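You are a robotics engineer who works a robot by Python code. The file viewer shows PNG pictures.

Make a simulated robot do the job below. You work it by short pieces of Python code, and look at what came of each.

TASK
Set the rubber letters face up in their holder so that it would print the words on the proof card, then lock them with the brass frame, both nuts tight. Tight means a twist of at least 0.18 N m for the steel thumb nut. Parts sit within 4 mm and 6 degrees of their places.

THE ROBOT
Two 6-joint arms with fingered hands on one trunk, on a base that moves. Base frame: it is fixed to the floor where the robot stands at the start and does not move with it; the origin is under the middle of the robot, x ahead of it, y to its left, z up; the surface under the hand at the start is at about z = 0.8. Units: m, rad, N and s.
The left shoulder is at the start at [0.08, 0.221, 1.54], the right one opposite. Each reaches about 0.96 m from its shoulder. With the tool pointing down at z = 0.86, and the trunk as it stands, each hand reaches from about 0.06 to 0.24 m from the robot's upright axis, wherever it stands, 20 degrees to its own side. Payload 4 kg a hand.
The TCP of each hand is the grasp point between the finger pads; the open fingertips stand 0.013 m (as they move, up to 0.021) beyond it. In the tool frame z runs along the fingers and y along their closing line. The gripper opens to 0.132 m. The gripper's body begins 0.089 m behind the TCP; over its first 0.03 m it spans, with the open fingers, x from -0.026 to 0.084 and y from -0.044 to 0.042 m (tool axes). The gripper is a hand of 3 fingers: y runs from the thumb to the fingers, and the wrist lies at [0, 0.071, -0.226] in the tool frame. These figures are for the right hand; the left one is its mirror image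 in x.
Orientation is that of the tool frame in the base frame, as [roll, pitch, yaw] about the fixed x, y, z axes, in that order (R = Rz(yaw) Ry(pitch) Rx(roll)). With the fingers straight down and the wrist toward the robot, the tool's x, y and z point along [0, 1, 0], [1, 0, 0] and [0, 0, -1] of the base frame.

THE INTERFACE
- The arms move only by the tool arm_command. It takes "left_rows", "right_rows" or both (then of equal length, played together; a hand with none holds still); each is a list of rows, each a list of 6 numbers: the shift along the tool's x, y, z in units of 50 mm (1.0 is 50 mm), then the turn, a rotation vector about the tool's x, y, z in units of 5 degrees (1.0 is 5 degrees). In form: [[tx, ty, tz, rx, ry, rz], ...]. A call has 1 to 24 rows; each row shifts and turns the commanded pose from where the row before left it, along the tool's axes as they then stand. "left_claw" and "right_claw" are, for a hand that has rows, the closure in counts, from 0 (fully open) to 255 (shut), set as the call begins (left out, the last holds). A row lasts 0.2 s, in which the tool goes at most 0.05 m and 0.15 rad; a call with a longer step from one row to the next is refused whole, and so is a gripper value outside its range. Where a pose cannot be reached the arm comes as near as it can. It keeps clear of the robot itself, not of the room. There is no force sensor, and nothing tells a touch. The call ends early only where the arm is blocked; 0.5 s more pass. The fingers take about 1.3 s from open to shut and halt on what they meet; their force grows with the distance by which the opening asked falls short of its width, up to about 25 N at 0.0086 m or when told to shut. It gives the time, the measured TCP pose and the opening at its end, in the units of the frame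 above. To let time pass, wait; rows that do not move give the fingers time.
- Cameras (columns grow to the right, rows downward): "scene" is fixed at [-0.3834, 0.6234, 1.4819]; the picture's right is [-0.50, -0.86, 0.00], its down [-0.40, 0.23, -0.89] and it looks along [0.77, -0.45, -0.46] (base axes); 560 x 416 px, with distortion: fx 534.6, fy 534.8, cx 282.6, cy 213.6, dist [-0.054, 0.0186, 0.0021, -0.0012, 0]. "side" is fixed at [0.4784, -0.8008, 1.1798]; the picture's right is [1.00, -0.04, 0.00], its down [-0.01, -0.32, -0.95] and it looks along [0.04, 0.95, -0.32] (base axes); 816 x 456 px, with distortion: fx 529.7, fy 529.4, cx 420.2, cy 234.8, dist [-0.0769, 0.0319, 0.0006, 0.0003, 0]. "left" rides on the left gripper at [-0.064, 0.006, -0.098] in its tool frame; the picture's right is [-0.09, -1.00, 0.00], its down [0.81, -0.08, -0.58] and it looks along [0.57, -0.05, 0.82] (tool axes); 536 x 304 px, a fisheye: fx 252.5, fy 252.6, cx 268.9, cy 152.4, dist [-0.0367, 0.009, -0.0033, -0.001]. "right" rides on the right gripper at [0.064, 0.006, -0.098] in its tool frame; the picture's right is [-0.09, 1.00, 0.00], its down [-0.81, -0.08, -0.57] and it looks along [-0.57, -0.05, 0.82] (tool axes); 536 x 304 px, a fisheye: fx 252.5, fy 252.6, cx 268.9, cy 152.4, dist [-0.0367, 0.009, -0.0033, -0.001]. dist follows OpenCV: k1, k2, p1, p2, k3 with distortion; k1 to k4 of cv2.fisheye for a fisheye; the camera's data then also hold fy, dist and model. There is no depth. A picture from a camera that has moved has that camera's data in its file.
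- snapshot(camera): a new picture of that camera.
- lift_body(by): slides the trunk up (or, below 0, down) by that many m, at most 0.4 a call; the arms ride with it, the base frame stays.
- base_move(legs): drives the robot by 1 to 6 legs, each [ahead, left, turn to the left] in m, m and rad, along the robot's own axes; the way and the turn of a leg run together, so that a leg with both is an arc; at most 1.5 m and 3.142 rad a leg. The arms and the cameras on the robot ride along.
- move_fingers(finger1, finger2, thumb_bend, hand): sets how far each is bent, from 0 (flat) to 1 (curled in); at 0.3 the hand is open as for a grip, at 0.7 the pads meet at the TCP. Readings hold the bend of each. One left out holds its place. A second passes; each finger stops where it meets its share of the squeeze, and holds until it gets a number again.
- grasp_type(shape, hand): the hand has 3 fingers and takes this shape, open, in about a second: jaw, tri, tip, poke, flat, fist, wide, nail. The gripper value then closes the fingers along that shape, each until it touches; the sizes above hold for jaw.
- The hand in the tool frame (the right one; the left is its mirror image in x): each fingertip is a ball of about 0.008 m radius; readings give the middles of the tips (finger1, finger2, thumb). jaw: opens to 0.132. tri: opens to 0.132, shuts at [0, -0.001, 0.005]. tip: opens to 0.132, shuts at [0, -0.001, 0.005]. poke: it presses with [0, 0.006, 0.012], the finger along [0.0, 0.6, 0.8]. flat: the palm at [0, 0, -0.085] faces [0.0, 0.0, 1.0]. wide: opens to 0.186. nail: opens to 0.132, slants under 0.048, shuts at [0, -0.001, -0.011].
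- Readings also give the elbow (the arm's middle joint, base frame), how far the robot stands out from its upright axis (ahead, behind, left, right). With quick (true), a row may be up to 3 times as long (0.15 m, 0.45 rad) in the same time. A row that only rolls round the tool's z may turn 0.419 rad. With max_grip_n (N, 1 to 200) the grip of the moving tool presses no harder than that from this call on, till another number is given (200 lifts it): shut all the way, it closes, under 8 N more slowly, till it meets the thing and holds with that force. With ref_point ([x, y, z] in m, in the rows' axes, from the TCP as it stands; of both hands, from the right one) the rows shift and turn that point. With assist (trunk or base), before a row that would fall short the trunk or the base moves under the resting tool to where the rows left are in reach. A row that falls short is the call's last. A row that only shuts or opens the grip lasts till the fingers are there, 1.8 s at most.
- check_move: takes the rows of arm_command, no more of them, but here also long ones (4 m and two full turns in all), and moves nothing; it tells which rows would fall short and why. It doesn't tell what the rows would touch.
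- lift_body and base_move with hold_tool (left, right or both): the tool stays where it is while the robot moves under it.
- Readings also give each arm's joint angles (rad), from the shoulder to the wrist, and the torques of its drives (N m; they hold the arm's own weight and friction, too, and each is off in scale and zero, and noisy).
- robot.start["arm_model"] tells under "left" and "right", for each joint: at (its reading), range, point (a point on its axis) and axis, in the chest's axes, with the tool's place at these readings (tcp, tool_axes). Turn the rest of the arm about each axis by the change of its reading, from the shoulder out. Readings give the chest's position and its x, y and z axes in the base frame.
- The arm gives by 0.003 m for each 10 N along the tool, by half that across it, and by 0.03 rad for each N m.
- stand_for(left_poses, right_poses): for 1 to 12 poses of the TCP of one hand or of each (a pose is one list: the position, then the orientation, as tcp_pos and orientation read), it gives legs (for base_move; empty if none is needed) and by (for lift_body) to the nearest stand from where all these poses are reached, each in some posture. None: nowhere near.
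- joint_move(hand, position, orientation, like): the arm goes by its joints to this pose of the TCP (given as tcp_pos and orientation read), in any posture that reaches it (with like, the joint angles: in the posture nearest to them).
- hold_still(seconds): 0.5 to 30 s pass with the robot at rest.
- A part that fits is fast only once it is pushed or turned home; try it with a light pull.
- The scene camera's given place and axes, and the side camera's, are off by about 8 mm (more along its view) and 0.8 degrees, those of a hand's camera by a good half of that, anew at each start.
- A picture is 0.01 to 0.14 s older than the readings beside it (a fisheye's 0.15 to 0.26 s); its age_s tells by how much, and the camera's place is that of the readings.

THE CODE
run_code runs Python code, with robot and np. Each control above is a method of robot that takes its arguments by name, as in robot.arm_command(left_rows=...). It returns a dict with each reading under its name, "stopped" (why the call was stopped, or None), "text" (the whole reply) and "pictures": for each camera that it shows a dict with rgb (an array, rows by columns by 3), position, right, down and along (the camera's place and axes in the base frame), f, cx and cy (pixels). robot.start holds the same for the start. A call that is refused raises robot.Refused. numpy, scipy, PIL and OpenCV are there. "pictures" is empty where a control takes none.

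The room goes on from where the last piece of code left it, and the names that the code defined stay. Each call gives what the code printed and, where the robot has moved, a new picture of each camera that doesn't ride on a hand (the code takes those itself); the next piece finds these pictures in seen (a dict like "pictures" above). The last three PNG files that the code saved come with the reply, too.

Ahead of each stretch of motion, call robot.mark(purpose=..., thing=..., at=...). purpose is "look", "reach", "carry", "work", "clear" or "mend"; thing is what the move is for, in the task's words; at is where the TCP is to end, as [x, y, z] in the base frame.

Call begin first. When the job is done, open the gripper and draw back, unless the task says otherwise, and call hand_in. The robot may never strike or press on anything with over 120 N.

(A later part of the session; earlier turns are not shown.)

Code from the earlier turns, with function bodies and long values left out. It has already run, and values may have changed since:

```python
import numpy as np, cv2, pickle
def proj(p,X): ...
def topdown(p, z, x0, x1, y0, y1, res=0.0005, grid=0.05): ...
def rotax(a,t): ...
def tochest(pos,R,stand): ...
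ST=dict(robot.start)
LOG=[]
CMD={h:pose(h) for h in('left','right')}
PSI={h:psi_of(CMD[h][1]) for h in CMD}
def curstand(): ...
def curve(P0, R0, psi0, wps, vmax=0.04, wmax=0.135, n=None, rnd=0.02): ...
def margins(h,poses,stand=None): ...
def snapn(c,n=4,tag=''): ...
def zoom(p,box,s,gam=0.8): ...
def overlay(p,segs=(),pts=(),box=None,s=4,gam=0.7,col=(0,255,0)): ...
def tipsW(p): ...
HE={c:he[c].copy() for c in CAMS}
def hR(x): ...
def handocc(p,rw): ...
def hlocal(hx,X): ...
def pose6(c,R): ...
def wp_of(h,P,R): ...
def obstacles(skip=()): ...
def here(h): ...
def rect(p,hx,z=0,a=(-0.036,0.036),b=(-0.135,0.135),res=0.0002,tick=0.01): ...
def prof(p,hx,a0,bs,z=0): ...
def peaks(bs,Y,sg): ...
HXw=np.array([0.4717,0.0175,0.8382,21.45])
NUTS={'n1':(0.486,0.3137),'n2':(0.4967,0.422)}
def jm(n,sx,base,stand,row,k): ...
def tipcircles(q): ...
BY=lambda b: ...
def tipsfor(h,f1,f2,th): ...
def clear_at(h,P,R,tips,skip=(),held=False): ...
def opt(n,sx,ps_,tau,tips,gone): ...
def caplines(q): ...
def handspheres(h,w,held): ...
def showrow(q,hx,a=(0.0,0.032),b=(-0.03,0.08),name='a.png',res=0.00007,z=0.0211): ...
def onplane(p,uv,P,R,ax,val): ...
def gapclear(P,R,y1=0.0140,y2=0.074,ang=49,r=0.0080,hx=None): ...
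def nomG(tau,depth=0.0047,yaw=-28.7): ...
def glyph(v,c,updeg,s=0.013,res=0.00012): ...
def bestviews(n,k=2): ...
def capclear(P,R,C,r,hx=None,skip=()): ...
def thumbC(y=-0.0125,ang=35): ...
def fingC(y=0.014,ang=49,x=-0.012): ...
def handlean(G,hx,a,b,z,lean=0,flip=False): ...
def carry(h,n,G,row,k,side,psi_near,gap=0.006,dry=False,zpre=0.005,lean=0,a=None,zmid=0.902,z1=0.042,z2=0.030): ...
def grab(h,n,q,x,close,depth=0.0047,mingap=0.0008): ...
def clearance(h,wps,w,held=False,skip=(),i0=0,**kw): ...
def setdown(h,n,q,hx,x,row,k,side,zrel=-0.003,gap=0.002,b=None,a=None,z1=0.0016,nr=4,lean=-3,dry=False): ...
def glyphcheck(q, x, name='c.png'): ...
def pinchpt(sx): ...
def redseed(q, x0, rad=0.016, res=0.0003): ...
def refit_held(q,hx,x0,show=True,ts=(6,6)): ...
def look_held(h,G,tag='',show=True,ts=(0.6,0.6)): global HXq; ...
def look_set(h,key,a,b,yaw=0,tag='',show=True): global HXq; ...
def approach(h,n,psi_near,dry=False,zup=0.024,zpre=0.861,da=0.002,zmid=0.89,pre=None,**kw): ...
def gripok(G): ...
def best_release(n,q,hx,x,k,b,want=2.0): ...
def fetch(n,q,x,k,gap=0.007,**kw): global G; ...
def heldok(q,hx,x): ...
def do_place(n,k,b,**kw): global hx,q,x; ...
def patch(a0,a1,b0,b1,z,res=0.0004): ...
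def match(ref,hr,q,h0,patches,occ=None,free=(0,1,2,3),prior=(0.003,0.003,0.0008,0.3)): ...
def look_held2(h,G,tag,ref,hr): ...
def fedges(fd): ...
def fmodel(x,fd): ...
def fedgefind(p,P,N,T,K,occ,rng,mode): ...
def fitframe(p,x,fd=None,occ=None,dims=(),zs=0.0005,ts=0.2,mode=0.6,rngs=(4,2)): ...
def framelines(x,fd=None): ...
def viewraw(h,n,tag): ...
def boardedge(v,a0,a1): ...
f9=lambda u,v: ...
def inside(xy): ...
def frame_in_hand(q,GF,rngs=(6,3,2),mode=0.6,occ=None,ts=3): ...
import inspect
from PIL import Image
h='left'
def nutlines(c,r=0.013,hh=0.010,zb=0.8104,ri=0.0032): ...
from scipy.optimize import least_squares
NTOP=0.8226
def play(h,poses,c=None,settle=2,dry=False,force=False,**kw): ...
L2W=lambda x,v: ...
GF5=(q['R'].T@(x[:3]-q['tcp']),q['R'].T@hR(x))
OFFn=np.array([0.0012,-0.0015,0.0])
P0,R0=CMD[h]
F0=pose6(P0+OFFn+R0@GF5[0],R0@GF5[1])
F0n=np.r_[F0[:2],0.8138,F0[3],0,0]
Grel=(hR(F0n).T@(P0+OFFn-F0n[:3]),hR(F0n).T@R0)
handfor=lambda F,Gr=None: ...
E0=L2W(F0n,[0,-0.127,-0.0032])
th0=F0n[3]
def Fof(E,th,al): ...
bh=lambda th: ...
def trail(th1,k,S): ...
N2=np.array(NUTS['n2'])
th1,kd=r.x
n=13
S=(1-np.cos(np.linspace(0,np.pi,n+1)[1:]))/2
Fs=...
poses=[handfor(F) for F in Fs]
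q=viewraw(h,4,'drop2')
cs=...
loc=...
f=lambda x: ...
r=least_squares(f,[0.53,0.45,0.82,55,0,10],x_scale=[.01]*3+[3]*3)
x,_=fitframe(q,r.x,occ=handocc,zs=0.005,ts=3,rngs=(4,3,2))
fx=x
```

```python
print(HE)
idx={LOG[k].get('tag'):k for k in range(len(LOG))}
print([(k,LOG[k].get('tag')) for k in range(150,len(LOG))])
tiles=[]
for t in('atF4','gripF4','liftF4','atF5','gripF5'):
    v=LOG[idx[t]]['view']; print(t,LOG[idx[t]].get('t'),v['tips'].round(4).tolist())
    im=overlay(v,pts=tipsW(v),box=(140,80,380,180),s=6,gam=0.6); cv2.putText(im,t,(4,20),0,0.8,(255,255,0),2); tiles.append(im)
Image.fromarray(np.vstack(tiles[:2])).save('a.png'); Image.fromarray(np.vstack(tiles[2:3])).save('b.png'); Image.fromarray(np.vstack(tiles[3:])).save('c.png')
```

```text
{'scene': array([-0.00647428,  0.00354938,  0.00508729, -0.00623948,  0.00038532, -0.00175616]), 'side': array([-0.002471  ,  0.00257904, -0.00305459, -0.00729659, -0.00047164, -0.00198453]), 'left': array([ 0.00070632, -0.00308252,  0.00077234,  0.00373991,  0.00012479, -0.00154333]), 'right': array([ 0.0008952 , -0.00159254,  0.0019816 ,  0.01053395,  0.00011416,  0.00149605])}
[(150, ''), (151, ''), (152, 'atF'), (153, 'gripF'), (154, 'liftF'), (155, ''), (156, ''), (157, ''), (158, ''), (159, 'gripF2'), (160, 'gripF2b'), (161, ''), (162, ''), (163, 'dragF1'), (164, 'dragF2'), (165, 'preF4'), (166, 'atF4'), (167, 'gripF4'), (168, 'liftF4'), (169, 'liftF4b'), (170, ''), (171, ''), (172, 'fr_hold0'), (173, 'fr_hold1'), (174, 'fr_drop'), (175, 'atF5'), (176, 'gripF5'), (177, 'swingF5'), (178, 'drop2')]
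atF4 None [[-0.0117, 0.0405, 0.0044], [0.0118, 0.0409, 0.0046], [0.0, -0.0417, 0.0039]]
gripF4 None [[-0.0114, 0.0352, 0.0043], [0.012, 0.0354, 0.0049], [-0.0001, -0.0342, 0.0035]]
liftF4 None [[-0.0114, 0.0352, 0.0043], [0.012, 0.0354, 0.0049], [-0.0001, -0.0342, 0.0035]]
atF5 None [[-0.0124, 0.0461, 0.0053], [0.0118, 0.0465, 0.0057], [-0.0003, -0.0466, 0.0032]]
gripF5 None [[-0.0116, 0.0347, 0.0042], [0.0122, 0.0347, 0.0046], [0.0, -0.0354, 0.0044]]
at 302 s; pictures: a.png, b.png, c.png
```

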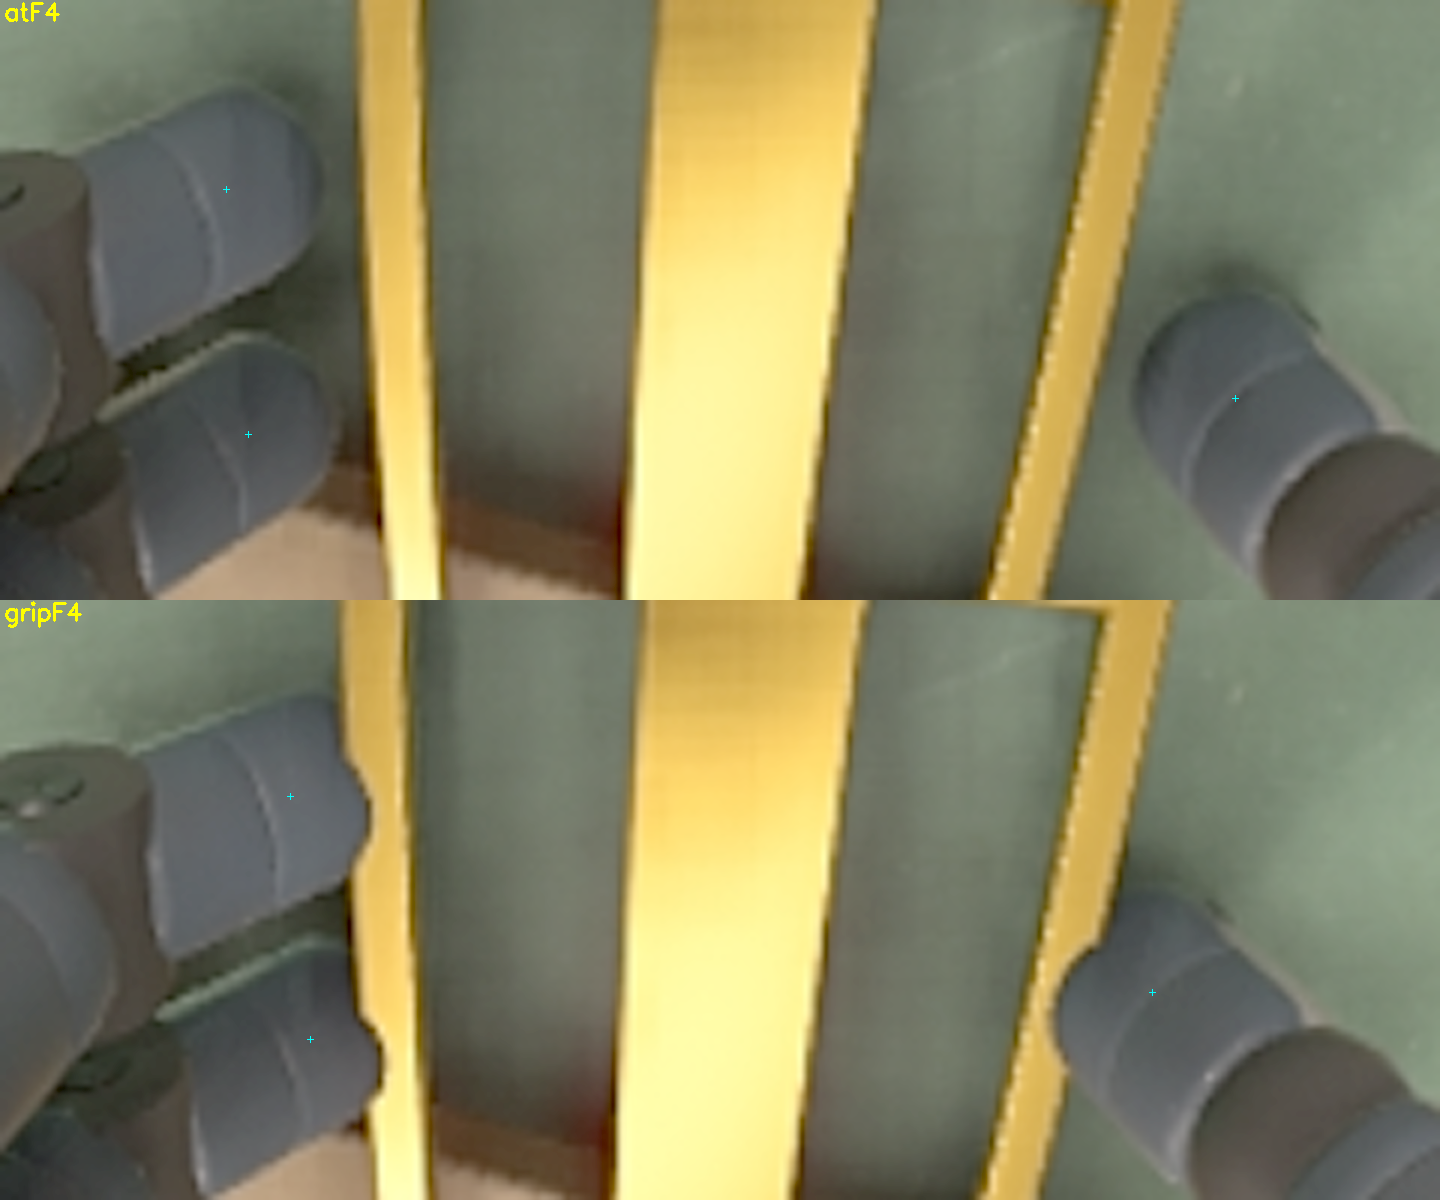

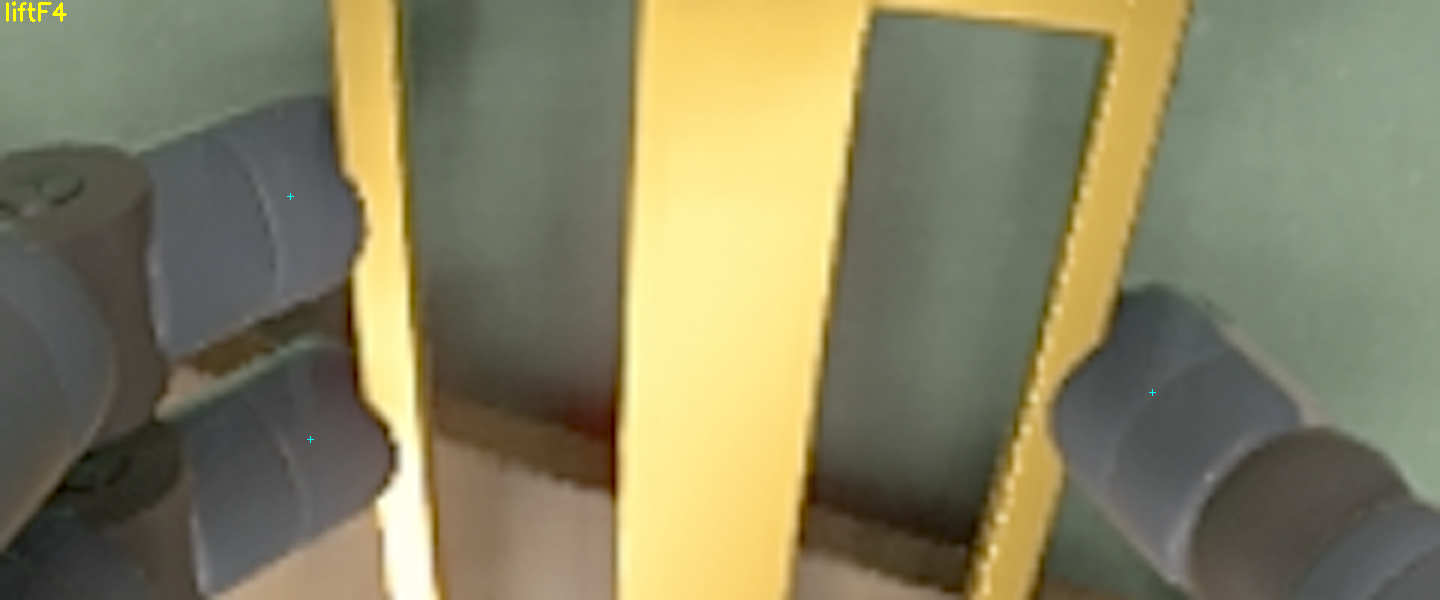

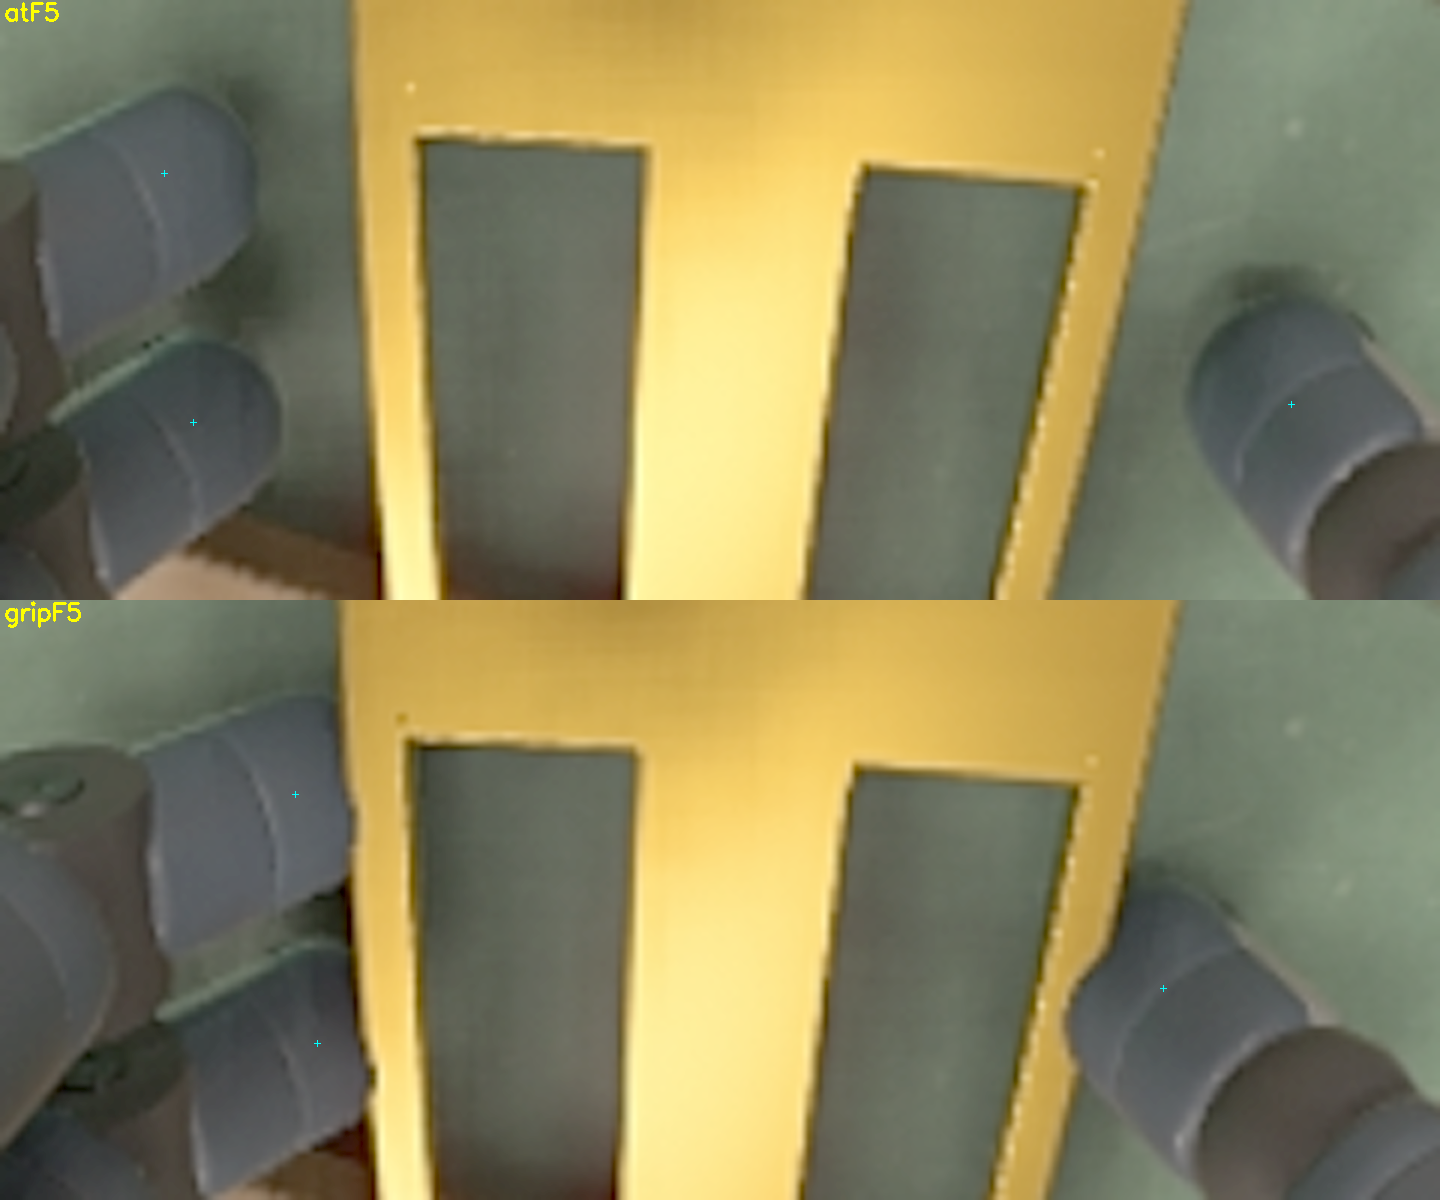

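```python
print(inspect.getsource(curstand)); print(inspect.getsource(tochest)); print(curstand()); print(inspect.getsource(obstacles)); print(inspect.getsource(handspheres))
def handat(F,b=0.0,z=0.003,a=0.0,tilt=0.0):
    R=hR(F)@np.array([[0,1,0],[1,0,0],[0,0,-1.]]).T@rotax([1,0,0],np.radians(-tilt))
    return L2W(F,[a,b,z]),R
Pg,Rg=handat(fx); print(Pg,wp_of(h,Pg,Rg))
Flev=np.r_[0.497,0.417,0.828,45,0,0]; Fh=np.r_[HXw[:2],0.8382+0.0032,HXw[3],0,0]; Fh2=Fh+[0,0,0.035,0,0,0]
st=curstand()
for dz in(0,-0.05,-0.1,-0.15,-0.2,-0.25):
    s=list(st); 
    try:
        s=np.array(st,float); s[-1]+=dz
    except Exception as e: print(e); break
    m=margins(h,[(Pg,Rg),(Pg+[0,0,0.04],Rg),handat(Flev),handat(Fh2),handat(Fh)],s)
    print(dz,[(round(a,2),b,round(c[3],2)) for a,b,c in m])
```

```text
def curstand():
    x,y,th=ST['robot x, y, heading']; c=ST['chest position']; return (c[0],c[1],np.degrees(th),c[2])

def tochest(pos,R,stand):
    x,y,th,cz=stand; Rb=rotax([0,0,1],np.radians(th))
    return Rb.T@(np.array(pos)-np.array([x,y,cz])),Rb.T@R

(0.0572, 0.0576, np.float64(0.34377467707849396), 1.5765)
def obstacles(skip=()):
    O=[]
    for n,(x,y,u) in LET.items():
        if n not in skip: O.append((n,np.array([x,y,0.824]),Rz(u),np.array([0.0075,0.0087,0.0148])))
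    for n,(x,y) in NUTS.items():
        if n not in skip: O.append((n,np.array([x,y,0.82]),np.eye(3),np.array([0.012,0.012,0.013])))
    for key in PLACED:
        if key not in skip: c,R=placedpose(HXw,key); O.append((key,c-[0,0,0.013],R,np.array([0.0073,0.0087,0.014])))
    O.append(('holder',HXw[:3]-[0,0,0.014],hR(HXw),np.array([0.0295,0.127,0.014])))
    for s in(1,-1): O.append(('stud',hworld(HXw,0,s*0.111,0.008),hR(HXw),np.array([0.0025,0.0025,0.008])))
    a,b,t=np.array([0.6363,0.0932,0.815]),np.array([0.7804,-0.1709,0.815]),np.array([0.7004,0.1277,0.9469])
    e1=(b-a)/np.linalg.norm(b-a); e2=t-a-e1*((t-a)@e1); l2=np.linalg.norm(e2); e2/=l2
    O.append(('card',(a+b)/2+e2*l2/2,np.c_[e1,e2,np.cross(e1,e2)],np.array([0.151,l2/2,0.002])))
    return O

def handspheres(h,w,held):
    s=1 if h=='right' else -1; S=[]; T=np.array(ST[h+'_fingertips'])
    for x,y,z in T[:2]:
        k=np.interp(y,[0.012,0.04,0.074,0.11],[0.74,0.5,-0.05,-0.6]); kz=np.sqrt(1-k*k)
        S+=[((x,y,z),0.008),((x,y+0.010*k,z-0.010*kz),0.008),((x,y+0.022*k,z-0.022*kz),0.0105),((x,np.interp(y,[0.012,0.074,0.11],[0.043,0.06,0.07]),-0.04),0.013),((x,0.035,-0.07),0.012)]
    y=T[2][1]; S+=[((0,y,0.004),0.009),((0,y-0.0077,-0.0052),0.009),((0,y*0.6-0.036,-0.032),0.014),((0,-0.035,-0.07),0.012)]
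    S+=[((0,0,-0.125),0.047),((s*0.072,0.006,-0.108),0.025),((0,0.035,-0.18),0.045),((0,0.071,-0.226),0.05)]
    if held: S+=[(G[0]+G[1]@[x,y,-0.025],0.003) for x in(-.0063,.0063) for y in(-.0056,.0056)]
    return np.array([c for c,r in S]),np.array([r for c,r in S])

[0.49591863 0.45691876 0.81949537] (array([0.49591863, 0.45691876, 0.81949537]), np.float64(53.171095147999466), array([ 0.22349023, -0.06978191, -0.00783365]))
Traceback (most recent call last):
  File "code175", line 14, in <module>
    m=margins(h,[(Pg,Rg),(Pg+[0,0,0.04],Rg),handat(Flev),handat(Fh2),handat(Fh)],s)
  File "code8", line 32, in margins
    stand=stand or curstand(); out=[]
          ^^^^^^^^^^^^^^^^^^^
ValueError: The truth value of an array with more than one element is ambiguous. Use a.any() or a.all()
at 302 s; pictures: none, as the robot has not moved
```

```python
for dz in(0,-0.05,-0.1,-0.15,-0.2,-0.25,-0.3,-0.35):
    s=tuple(st[:3])+(st[3]+dz,)
    m=margins(h,[(Pg,Rg),(Pg+[0,0,0.04],Rg),handat(Flev),handat(Fh2),handat(Fh)],s)
    print(dz,[(round(float(a),2),int(b),round(float(c[3]),2)) for a,b,c in m], m[0][2].round(2))
am=robot.start['arm_model']['left']
print([ (j['range']) for j in am['joints']] if 'joints' in am else am)
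```

```text
0 [(-9.0, -1, nan), (-9.0, -1, nan), (0.22, 5, 0.77), (0.25, 5, 1.01), (0.37, 5, 0.8)] [nan nan nan nan nan nan nan]
-0.05 [(0.13, 5, 0.42), (-0.1, 5, 0.8), (0.02, 5, 1.07), (0.1, 5, 1.23), (0.2, 5, 1.08)] [ 0.59  0.59  0.    0.42  0.33 -1.88  0.27]
-0.1 [(-0.14, 5, 0.86), (-0.28, 5, 1.06), (-0.14, 5, 1.28), (-0.03, 5, 1.4), (0.06, 5, 1.28)] [ 0.59  0.43  0.    0.86  0.38 -2.15  0.38]
-0.15 [(-0.31, 5, 1.1), (-0.42, 5, 1.25), (-0.29, 5, 1.44), (-0.15, 5, 1.54), (-0.06, 5, 1.44)] [ 0.59  0.37  0.    1.1   0.44 -2.31  0.47]
-0.2 [(-0.45, 5, 1.28), (-0.54, 5, 1.39), (-0.42, 5, 1.58), (-0.25, 5, 1.66), (-0.18, 5, 1.58)] [ 0.59  0.35  0.    1.28  0.51 -2.45  0.57]
-0.25 [(-0.57, 5, 1.42), (-0.65, 5, 1.51), (-0.55, 5, 1.7), (-0.35, 5, 1.75), (-0.28, 5, 1.69)] [ 0.59  0.36  0.    1.42  0.62 -2.57  0.71]
-0.3 [(-0.67, 5, 1.53), (-0.74, 5, 1.61), (-0.67, 5, 1.79), (-0.44, 5, 1.83), (-0.38, 5, 1.78)] [ 0.59  0.38  0.    1.53  0.77 -2.68  0.88]
-0.35 [(-0.75, 5, 1.62), (-0.8, 5, 1.68), (-0.78, 5, 1.87), (-0.51, 5, 1.88), (-0.46, 5, 1.85)] [ 0.59  0.42  0.    1.62  1.   -2.76  1.13]
{'at': [1.19031, 0.53512, 0.0, 1.1767, -0.68714, -1.92108, -1.3645], 'range': [[-1.8675, 1.8675], [-1.15192, 2.16421], [0.0, 0.0], [0.03491, 2.56563], [-2.86234, 2.86234], [-2.00713, 2.00713], [-3.00197, 3.00197]], 'point': [[0.0755, 0.2178, 0.1044], [0.0758, 0.218, 0.0008], [0.0973, 0.2714, -0.0959], [0.1597, 0.4264, -0.3019], [0.202, 0.532, -0.3237], [0.2874, 0.7457, -0.2904], [0.2427, 0.7459, -0.3442]], 'axis': [[-0.0027, -0.0019, 1.0], [0.9285, -0.3713, 0.0019], [0.0, 0.0, 0.0], [0.9285, -0.3713, 0.0019], [-0.3673, -0.919, -0.1433], [0.7526, -0.2031, -0.6264], [0.6394, -0.002, 0.7689]], 'slides': [False, False, False, False, False, False, False], 'tcp': [0.2177, 0.7463, -0.5163], 'tool_axes':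 [[-0.0001, 1.0, 0.0027], [1.0, 0.0, 0.0044], [0.0044, 0.0027, -1.0]]}
at 302 s; pictures: none, as the robot has not moved
```

```python
Flev=np.r_[0.497,0.417,0.828,53,0,0]
Ppre=Pg+np.array([-0.004,-0.006,0.022]); 
for dz in(-0.02,-0.03,-0.035,-0.04,-0.045,-0.05):
    s=tuple(st[:3])+(st[3]+dz,)
    m=margins(h,[(Pg,Rg),(Ppre,Rg),(Ppre,handat(fx,tilt=6)[1]),handat(Flev),handat(Flev+[0,0,0.04,0,0,0]),handat(Fh2),handat(Fh)],s)
    print(dz,[(round(float(a),2),int(b),round(float(c[3]),2)) for a,b,c in m], m[0][2].round(2))
for dx,dy,dt in((0.03,0,0),(0.0,0.02,0),(0,0,-8),(0.03,0,-5)):
  for dz in(0,-0.02):
    s=(st[0]+dx,st[1]+dy,st[2]+dt,st[3]+dz)
    m=margins(h,[(Pg,Rg),(Ppre,Rg),(Ppre,handat(fx,tilt=6)[1]),handat(Flev),handat(Flev+[0,0,0.04,0,0,0]),handat(Fh2),handat(Fh)],s)
    print(dx,dy,dt,dz,[(round(float(a),2),int(b),round(float(c[3]),2)) for a,b,c in m])
```

```text
-0.02 [(-9.0, -1, nan), (0.16, 5, 0.39), (0.1, 5, 0.75), (0.16, 5, 0.93), (0.02, 5, 1.13), (0.19, 5, 1.1), (0.3, 5, 0.93)] [nan nan nan nan nan nan nan]
-0.03 [(-9.0, -1, nan), (0.07, 5, 0.55), (0.05, 5, 0.82), (0.12, 5, 0.98), (-0.02, 5, 1.17), (0.16, 5, 1.15), (0.26, 5, 0.98)] [nan nan nan nan nan nan nan]
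-0.035 [(-9.0, -1, nan), (0.04, 5, 0.6), (0.03, 5, 0.85), (0.1, 5, 1.01), (-0.03, 5, 1.2), (0.14, 5, 1.17), (0.25, 5, 1.01)] [nan nan nan nan nan nan nan]
-0.04 [(-9.0, -1, nan), (0.01, 5, 0.65), (0.01, 5, 0.88), (0.08, 5, 1.04), (-0.05, 5, 1.22), (0.13, 5, 1.19), (0.23, 5, 1.03)] [nan nan nan nan nan nan nan]
-0.045 [(0.21, 5, 0.27), (-0.01, 5, 0.69), (-0.01, 5, 0.91), (0.07, 5, 1.06), (-0.06, 5, 1.24), (0.11, 5, 1.21), (0.22, 5, 1.06)] [ 0.59  0.65  0.    0.27  0.33 -1.8   0.24]
-0.05 [(0.13, 5, 0.42), (-0.04, 5, 0.73), (-0.03, 5, 0.94), (0.05, 5, 1.09), (-0.08, 5, 1.26), (0.1, 5, 1.23), (0.2, 5, 1.08)] [ 0.59  0.59  0.    0.42  0.33 -1.88  0.27]
0.03 0 0 0 [(-9.0, -1, nan), (0.16, 5, 0.45), (0.12, 5, 0.77), (0.19, 5, 0.95), (0.04, 5, 1.15), (0.23, 5, 1.13), (0.35, 5, 0.95)]
0.03 0 0 -0.02 [(-9.0, -1, nan), (0.03, 5, 0.68), (0.03, 5, 0.9), (0.11, 5, 1.06), (-0.02, 5, 1.24), (0.18, 5, 1.21), (0.28, 5, 1.06)]
0.0 0.02 0 0 [(-9.0, -1, nan), (-9.0, -1, nan), (0.18, 5, 0.66), (0.24, 5, 0.85), (0.09, 5, 1.08), (0.28, 5, 0.95), (0.41, 5, 0.73)]
0.0 0.02 0 -0.02 [(-9.0, -1, nan), (0.1, 5, 0.55), (0.08, 5, 0.82), (0.16, 5, 0.97), (0.02, 5, 1.17), (0.22, 5, 1.05), (0.33, 5, 0.87)]
0 0 -8 0 [(-9.0, -1, nan), (0.21, 3, 0.25), (0.13, 5, 0.71), (0.19, 5, 0.91), (0.04, 5, 1.13), (0.22, 5, 1.15), (0.33, 5, 0.98)]
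0 0 -8 -0.02 [(-9.0, -1, nan), (0.05, 5, 0.62), (0.04, 5, 0.86), (0.11, 5, 1.03), (-0.02, 5, 1.22), (0.16, 5, 1.24), (0.26, 5, 1.08)]
0.03 0 -5 0 [(-9.0, -1, nan), (0.1, 5, 0.58), (0.09, 5, 0.84), (0.16, 5, 1.01), (0.02, 5, 1.2), (0.22, 5, 1.21), (0.33, 5, 1.04)]
0.03 0 -5 -0.02 [(0.14, 5, 0.48), (-0.01, 5, 0.76), (0.01, 5, 0.96), (0.09, 5, 1.11), (-0.04, 5, 1.29), (0.17, 5, 1.29), (0.27, 5, 1.14)]
at 302 s; pictures: none, as the robot has not moved
```

```python
tiles=[]
for k in range(146,164):
    p=LOG[k]; v=p.get('view')
    print(k,p.get('cam'),p.get('tag'),None if v is None else (v['tcp'].round(4),v['tips'].round(4).tolist()))
for k in (152,153,154,159):
    v=LOG[k]['view']; im=overlay(v,pts=tipsW(v),box=(110,100,410,220),s=5,gam=0.55); cv2.putText(im,str(k),(4,20),0,0.8,(255,255,0),2); tiles.append(im)
Image.fromarray(np.vstack(tiles[:2])).save('a.png'); Image.fromarray(np.vstack(tiles[2:])).save('b.png')
pr=snapn('right',4,'rhand'); Image.fromarray(zoom(pr,(100,60,440,240),4,0.55)).save('c.png')
```

```text
146 side  None
147 right rnail (array([ 0.307 , -0.3418,  0.9614]), [[0.0116, 0.0331, 0.0045], [-0.0114, 0.0234, 0.0052], [-0.0007, -0.0237, 0.0034]])
148 left preF2b (array([0.64  , 0.3643, 0.8373]), [[-0.0118, 0.0408, 0.0034], [0.0114, 0.0413, 0.0028], [0.0005, -0.0426, 0.0013]])
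149 left preF3 (array([0.6392, 0.3645, 0.8228]), [[-0.0118, 0.0179, -0.0109], [0.012, 0.017, -0.0114], [0.0001, -0.018, -0.0107]])
150 side  None
151 scene  None
152 left atF (array([0.6389, 0.365 , 0.8089]), [[-0.012, 0.0137, -0.011], [0.0119, 0.0142, -0.0113], [-0.0001, -0.0141, -0.012]])
153 left gripF (array([0.6388, 0.3645, 0.8084]), [[-0.012, 0.0137, -0.011], [0.0123, 0.0136, -0.012], [0.0005, -0.0099, -0.0146]])
154 left liftF (array([0.6381, 0.3652, 0.8154]), [[-0.0118, 0.0041, -0.0132], [0.0121, 0.0035, -0.013], [-0.0001, -0.0013, -0.0155]])
155 side  None
156 scene  None
157 scene  None
158 side  None
159 left gripF2 (array([0.6404, 0.3641, 0.8098]), [[-0.0124, 0.014, -0.0117], [0.0118, 0.0135, -0.0121], [0.0006, -0.0096, -0.0145]])
160 left gripF2b (array([0.6404, 0.3641, 0.8098]), [[-0.0124, 0.014, -0.0117], [0.0118, 0.0135, -0.0121], [0.0006, -0.0096, -0.0145]])
161 side  None
162 scene  None
163 left dragF1 (array([0.6218, 0.4006, 0.8098]), [[-0.0123, 0.013, -0.0117], [0.0124, 0.0148, -0.0117], [0.0005, -0.0099, -0.0136]])
at 302 s; pictures: a.png, b.png, c.png
```

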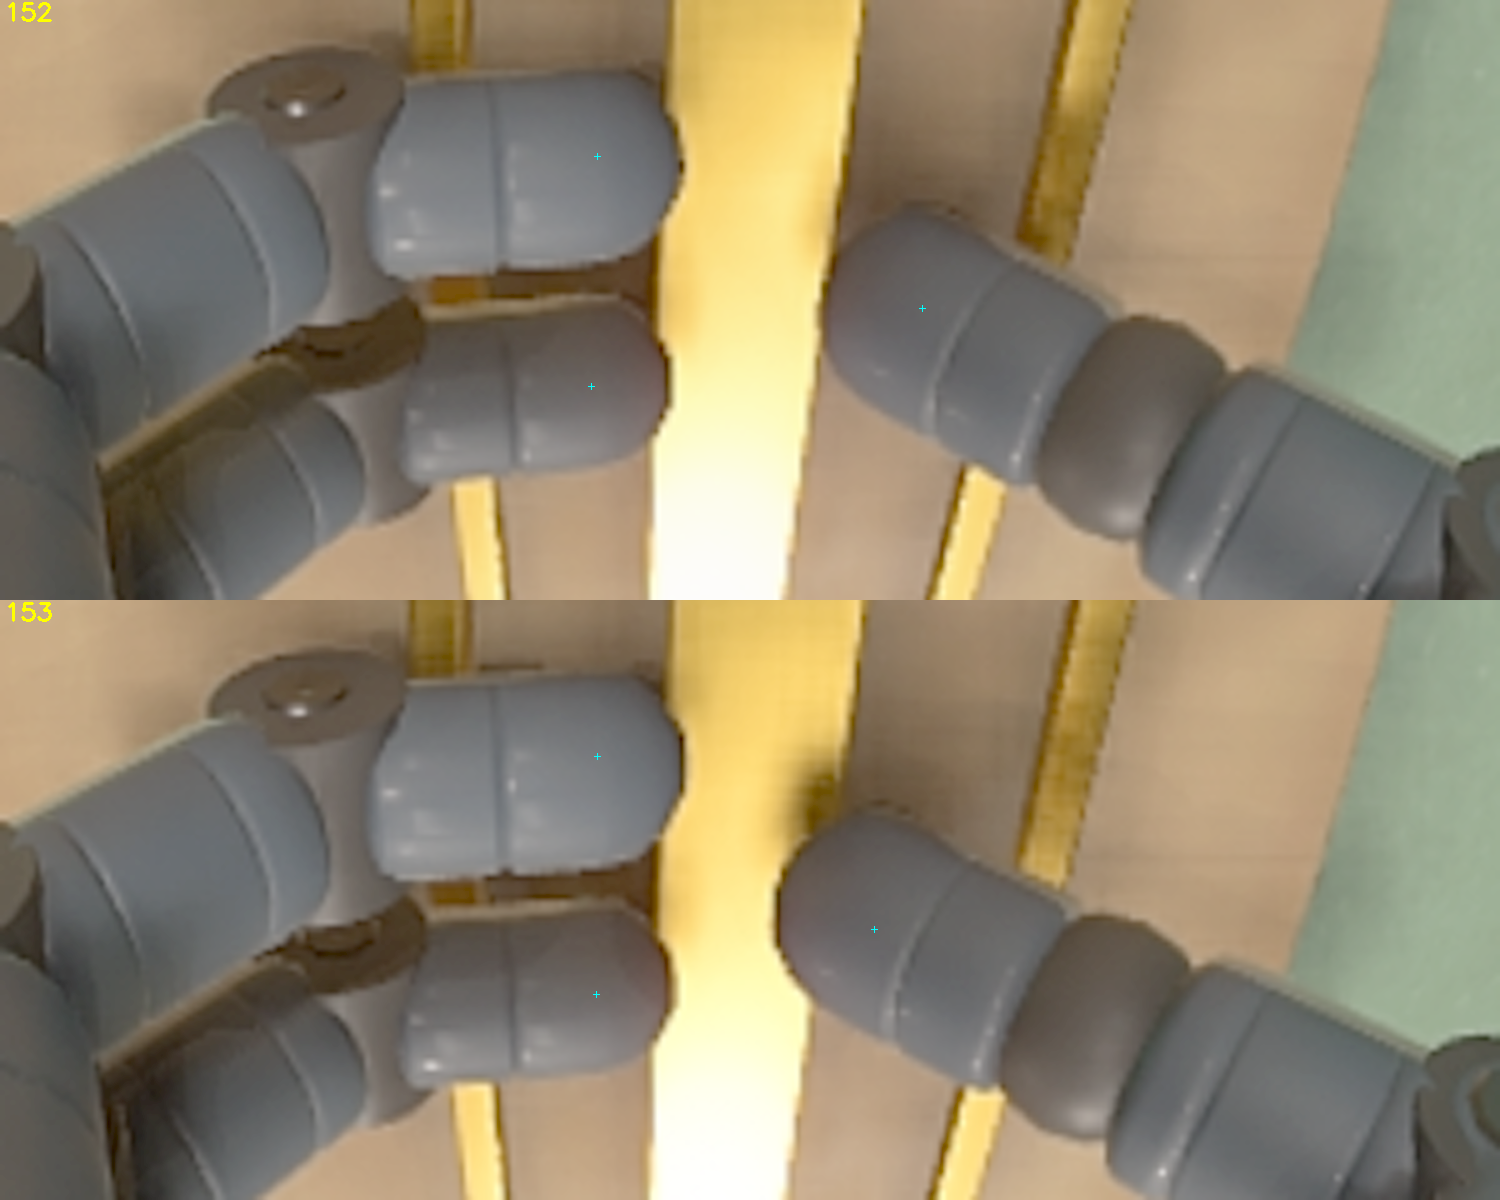

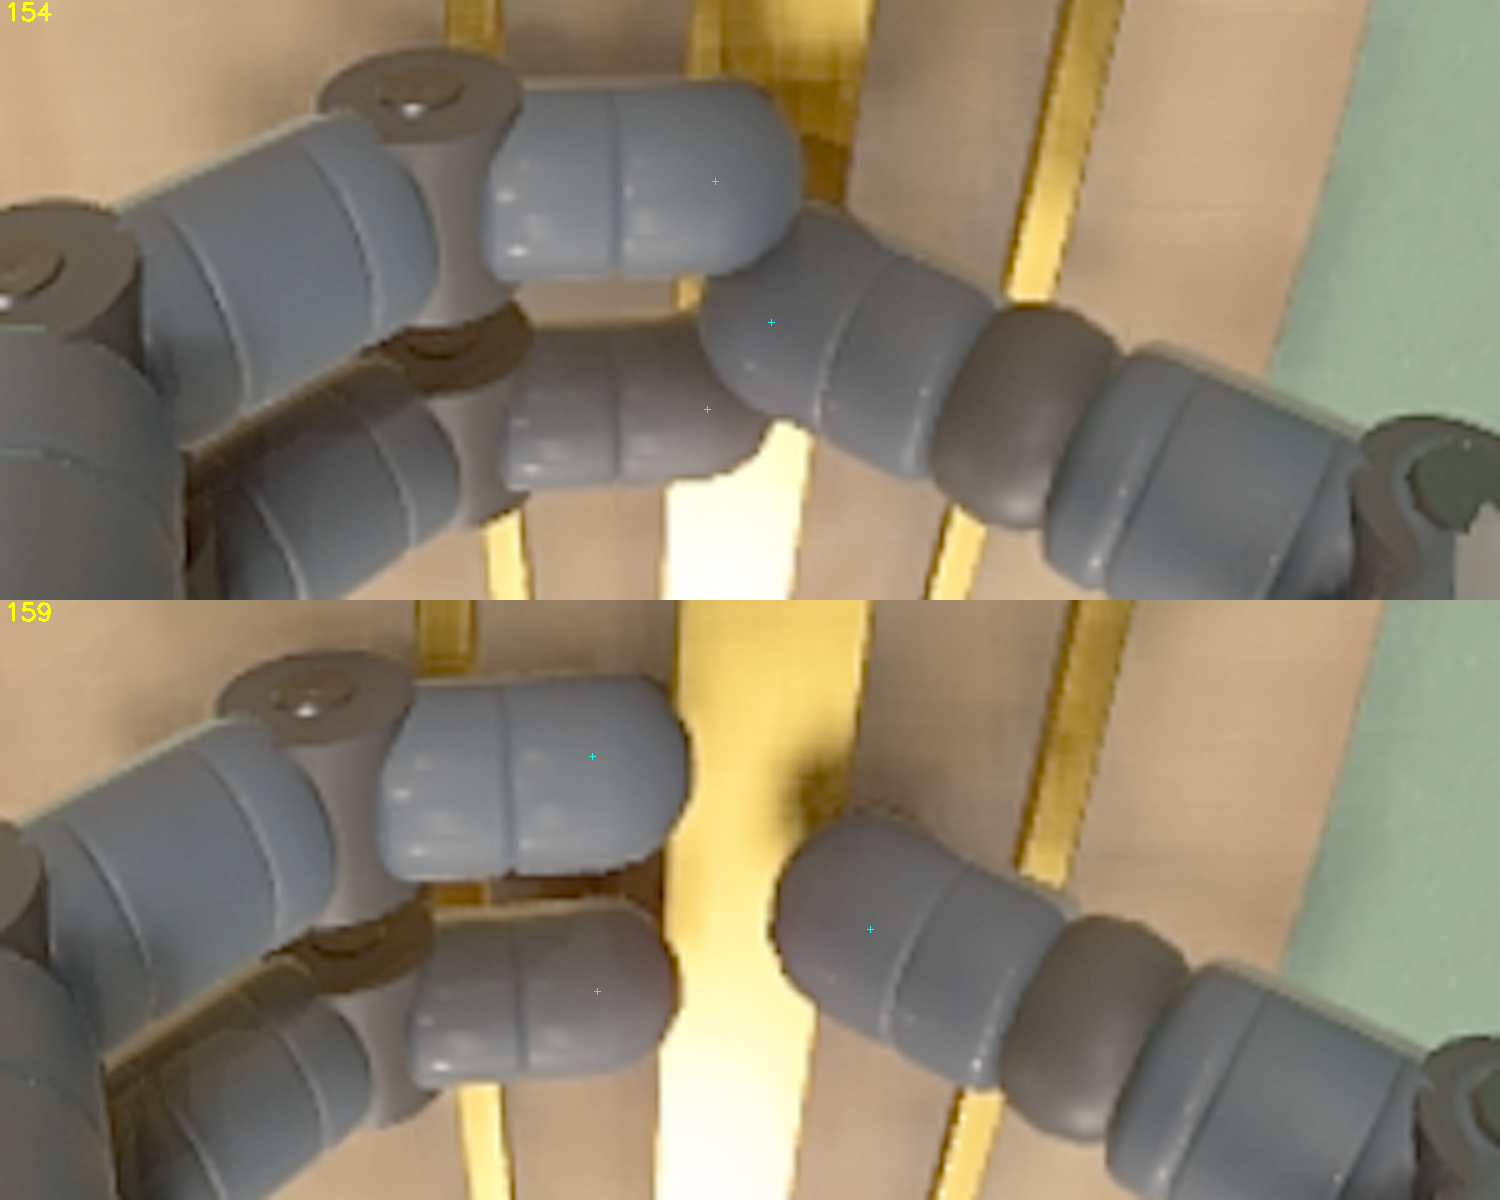

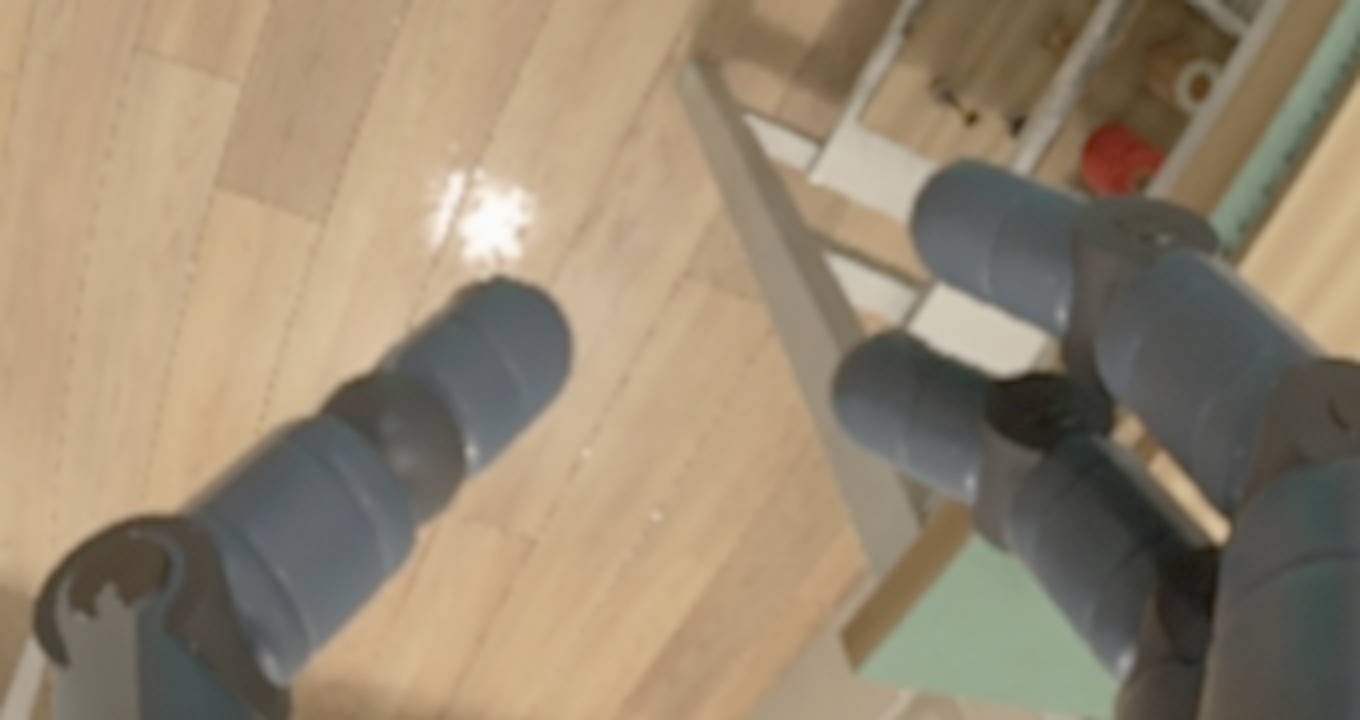

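```python
for t,x0 in(('atF4',[0.588,0.472,0.8136,36.7,0,0]),('gripF4',[0.588,0.472,0.8136,36.7,0,0]),('liftF4',[0.5875,0.4714,0.8259,36.7,5,0]),('liftF4b',[0.5875,0.4714,0.8259,36.7,5,0]),('fr_hold0',[0.5875,0.4714,0.8259,36.7,5,0]),('gripF5',[0.578,0.4668,0.8136,39.6,0,0])):
    v=LOG[idx[t]]['view']
    x,_=fitframe(v,np.array(x0),occ=handocc,zs=0.005,ts=3,rngs=(4,2,2))
    print(t,{k:LOG[idx[t]][k] for k in LOG[idx[t]] if k in('t','time','age_s','time_s')},(np.array([hlocal(x,t_) for t_ in tipsW(v)])*1000).round(2).tolist())
print(LOG[idx['liftF4']].keys())
for k in (160,163,164):
    v=LOG[k]['view']; print(k,v['tcp'],v['cmd'])
```

```text
frame [ 0.5892  0.4727  0.8138 36.7529  0.0639  0.5951] {} {np.str_('in'): 70, np.str_('wo'): 70, np.str_('out'): 109, np.str_('end'): 24, np.str_('oend'): 7} rms 0.18
atF4 {'age_s': 0.155} [[-40.57, 52.77, -0.37], [-41.0, 29.27, -0.59], [41.61, 40.94, 0.27]]
frame [ 0.588   0.4722  0.814  36.7935  0.0678  0.3251] {} {np.str_('in'): 70, np.str_('wo'): 62, np.str_('out'): 99, np.str_('end'): 24, np.str_('oend'): 8} rms 0.20
gripF4 {'age_s': 0.155} [[-34.32, 52.95, -1.54], [-34.58, 29.55, -2.16], [35.05, 41.49, -1.09]]
frame [ 0.5875  0.4714  0.8258 36.6885  5.072   0.0736] {} {np.str_('in'): 70, np.str_('wo'): 61, np.str_('out'): 87, np.str_('end'): 24, np.str_('oend'): 6} rms 0.20
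liftF4 {'age_s': 0.155} [[-34.36, 53.07, -2.18], [-34.61, 29.75, -0.15], [35.02, 41.72, -0.96]]
frame [ 0.5875  0.4715  0.8259 36.679   5.067   0.1145] {} {np.str_('in'): 70, np.str_('wo'): 61, np.str_('out'): 89, np.str_('end'): 24, np.str_('oend'): 6} rms 0.20
liftF4b {'age_s': 0.155} [[-34.37, 53.05, -2.22], [-34.61, 29.73, -0.19], [35.02, 41.72, -0.95]]
frame [ 0.5875  0.4715  0.8259 36.6893  5.0654  0.0925] {} {np.str_('in'): 70, np.str_('wo'): 61, np.str_('out'): 87, np.str_('end'): 24, np.str_('oend'): 6} rms 0.20
fr_hold0 {'age_s': 0.155} [[-34.37, 53.06, -2.19], [-34.61, 29.74, -0.16], [35.02, 41.71, -0.95]]
frame [ 0.5779  0.4668  0.8131 39.7038 -0.0363  0.5382] {} {np.str_('in'): 70, np.str_('wo'): 60, np.str_('out'): 88, np.str_('end'): 24, np.str_('oend'): 5} rms 0.19
gripF5 {'age_s': 0.155} [[-34.21, 66.81, -3.06], [-34.4, 43.01, -3.53], [35.79, 54.63, -2.59]]
dict_keys(['position', 'right', 'down', 'along', 'f', 'cx', 'cy', 'fy', 'dist', 'model', 'age_s', 'rgb', 'cam', 'tag', 'tcp', 'R', 'tips', 'q', 'w', 'i', 'avg', 'view'])
160 [0.6404 0.3641 0.8098] (array([0.63739579, 0.36629562, 0.80660221]), np.float64(-162.02830807460748))
163 [0.6218 0.4006 0.8098] (array([0.61922782, 0.40414142, 0.80660221]), np.float64(-156.08385135751993))
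164 [0.5895 0.4748 0.8095] (array([0.58541796, 0.47715989, 0.80660221]), np.float64(-143.0210564179468))
at 302 s; pictures: none, as the robot has not moved
```

```python
def handat(F,b=0.0,z=0.003,a=0.0,tilt=0.0):
    # fingers on the near (-a) side; tilt>0 lowers the thumb
    R=hR(F)@np.array([[0,-1,0],[-1,0,0],[0,0,-1.]]).T@rotax([1,0,0],np.radians(-tilt))
    return L2W(F,[a,b,z]),R
Pg,Rg=handat(fx,b=0.010,z=0.004,tilt=-2.0)
OFFn=np.array([0.0015,-0.002,0.0003])
wg=wp_of(h,Pg-OFFn,Rg); print(wg, np.degrees(wg[2]))
tp=lambda P,R,w:[P+R@np.array(t) for t in([-0.012,w/2+0.0085,0.0048],[0.012,w/2+0.0085,0.0048],[0,-w/2-0.0085,0.004])]
print(np.round(tp(Pg,Rg,0.053),4), np.round([hlocal(fx,t) for t in tp(Pg,Rg,0.053)],4))
wpre=(wg[0]-Rg[:,2]*0.020,wg[1],wg[2])
C1=curve(*CMD[h],PSI[h],[wpre],n=6)
print(play(h,C1,dry=True))
robot.mark(purpose='mend',thing='brass frame',at=[float(v) for v in wpre[0]])
play(h,C1,c=126,settle=3)
q=viewraw(h,4,'preF6')
x,_=fitframe(q,fx,occ=handocc,zs=0.003,ts=3,rngs=(6,3,2))
print((np.array([hlocal(x,t_) for t_ in tipsW(q)])*1000).round(1), ST['left_joint torques'])
for s1 in(-1,1):
    for s2 in(-1,1): print(s1,s2,L2W(x,[s1*0.029,s2*0.127,-0.0032]).round(4))
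Image.fromarray(overlay(q,framelines(x)+nutlines((0.497,0.417),0.0127,0.012,0.8106),s=3)).save('a.png')
```

```text
(array([0.48641746, 0.46499307, 0.81948534]), np.float64(-126.68636779269997), array([-0.1886841 ,  0.06935805, -0.00656553])) [-10.81080267   3.97392355  -0.37617715]
[[0.4574 0.4415 0.8208]
 [0.4768 0.4275 0.8225]
 [0.5082 0.4898 0.8093]] [[-0.0348  0.022  -0.002 ]
 [-0.0348 -0.002  -0.002 ]
 [ 0.0351  0.01    0.0012]]
left rows 8 least margin 0.428 joint 6 row 5 jump 0.18 end [ 0.5   0.04  0.    1.24 -0.21 -0.81 -2.57] step mm 11.4 deg 5.6
every row is in reach
left t 303.6 at [0.4889 0.4681 0.8382] err mm [ 1.4 -0.7 -0.9] deg [0.03 0.28 0.18] w 0.0671 cz 1.5765
frame [ 0.4947  0.4573  0.8176 53.855  -4.3521 13.4518] {} {np.str_('in'): 70, np.str_('wo'): 70, np.str_('out'): 84, np.str_('end'): 16, np.str_('oend'): 0} rms 0.23
[[-40.5  21.6  15.4]
 [-40.7  -2.4  14. ]
 [ 43.    9.6  19.1]] [1.21, 11.49, 0.56, 7.83, -0.38, 0.25, -0.37]
-1 -1 [0.5806 0.3602 0.8308]
-1 1 [0.3747 0.5077 0.8117]
1 -1 [0.6143 0.4054 0.8173]
1 1 [0.4084 0.553  0.7982]
at 304 s; pictures: scene, side, a.png
```

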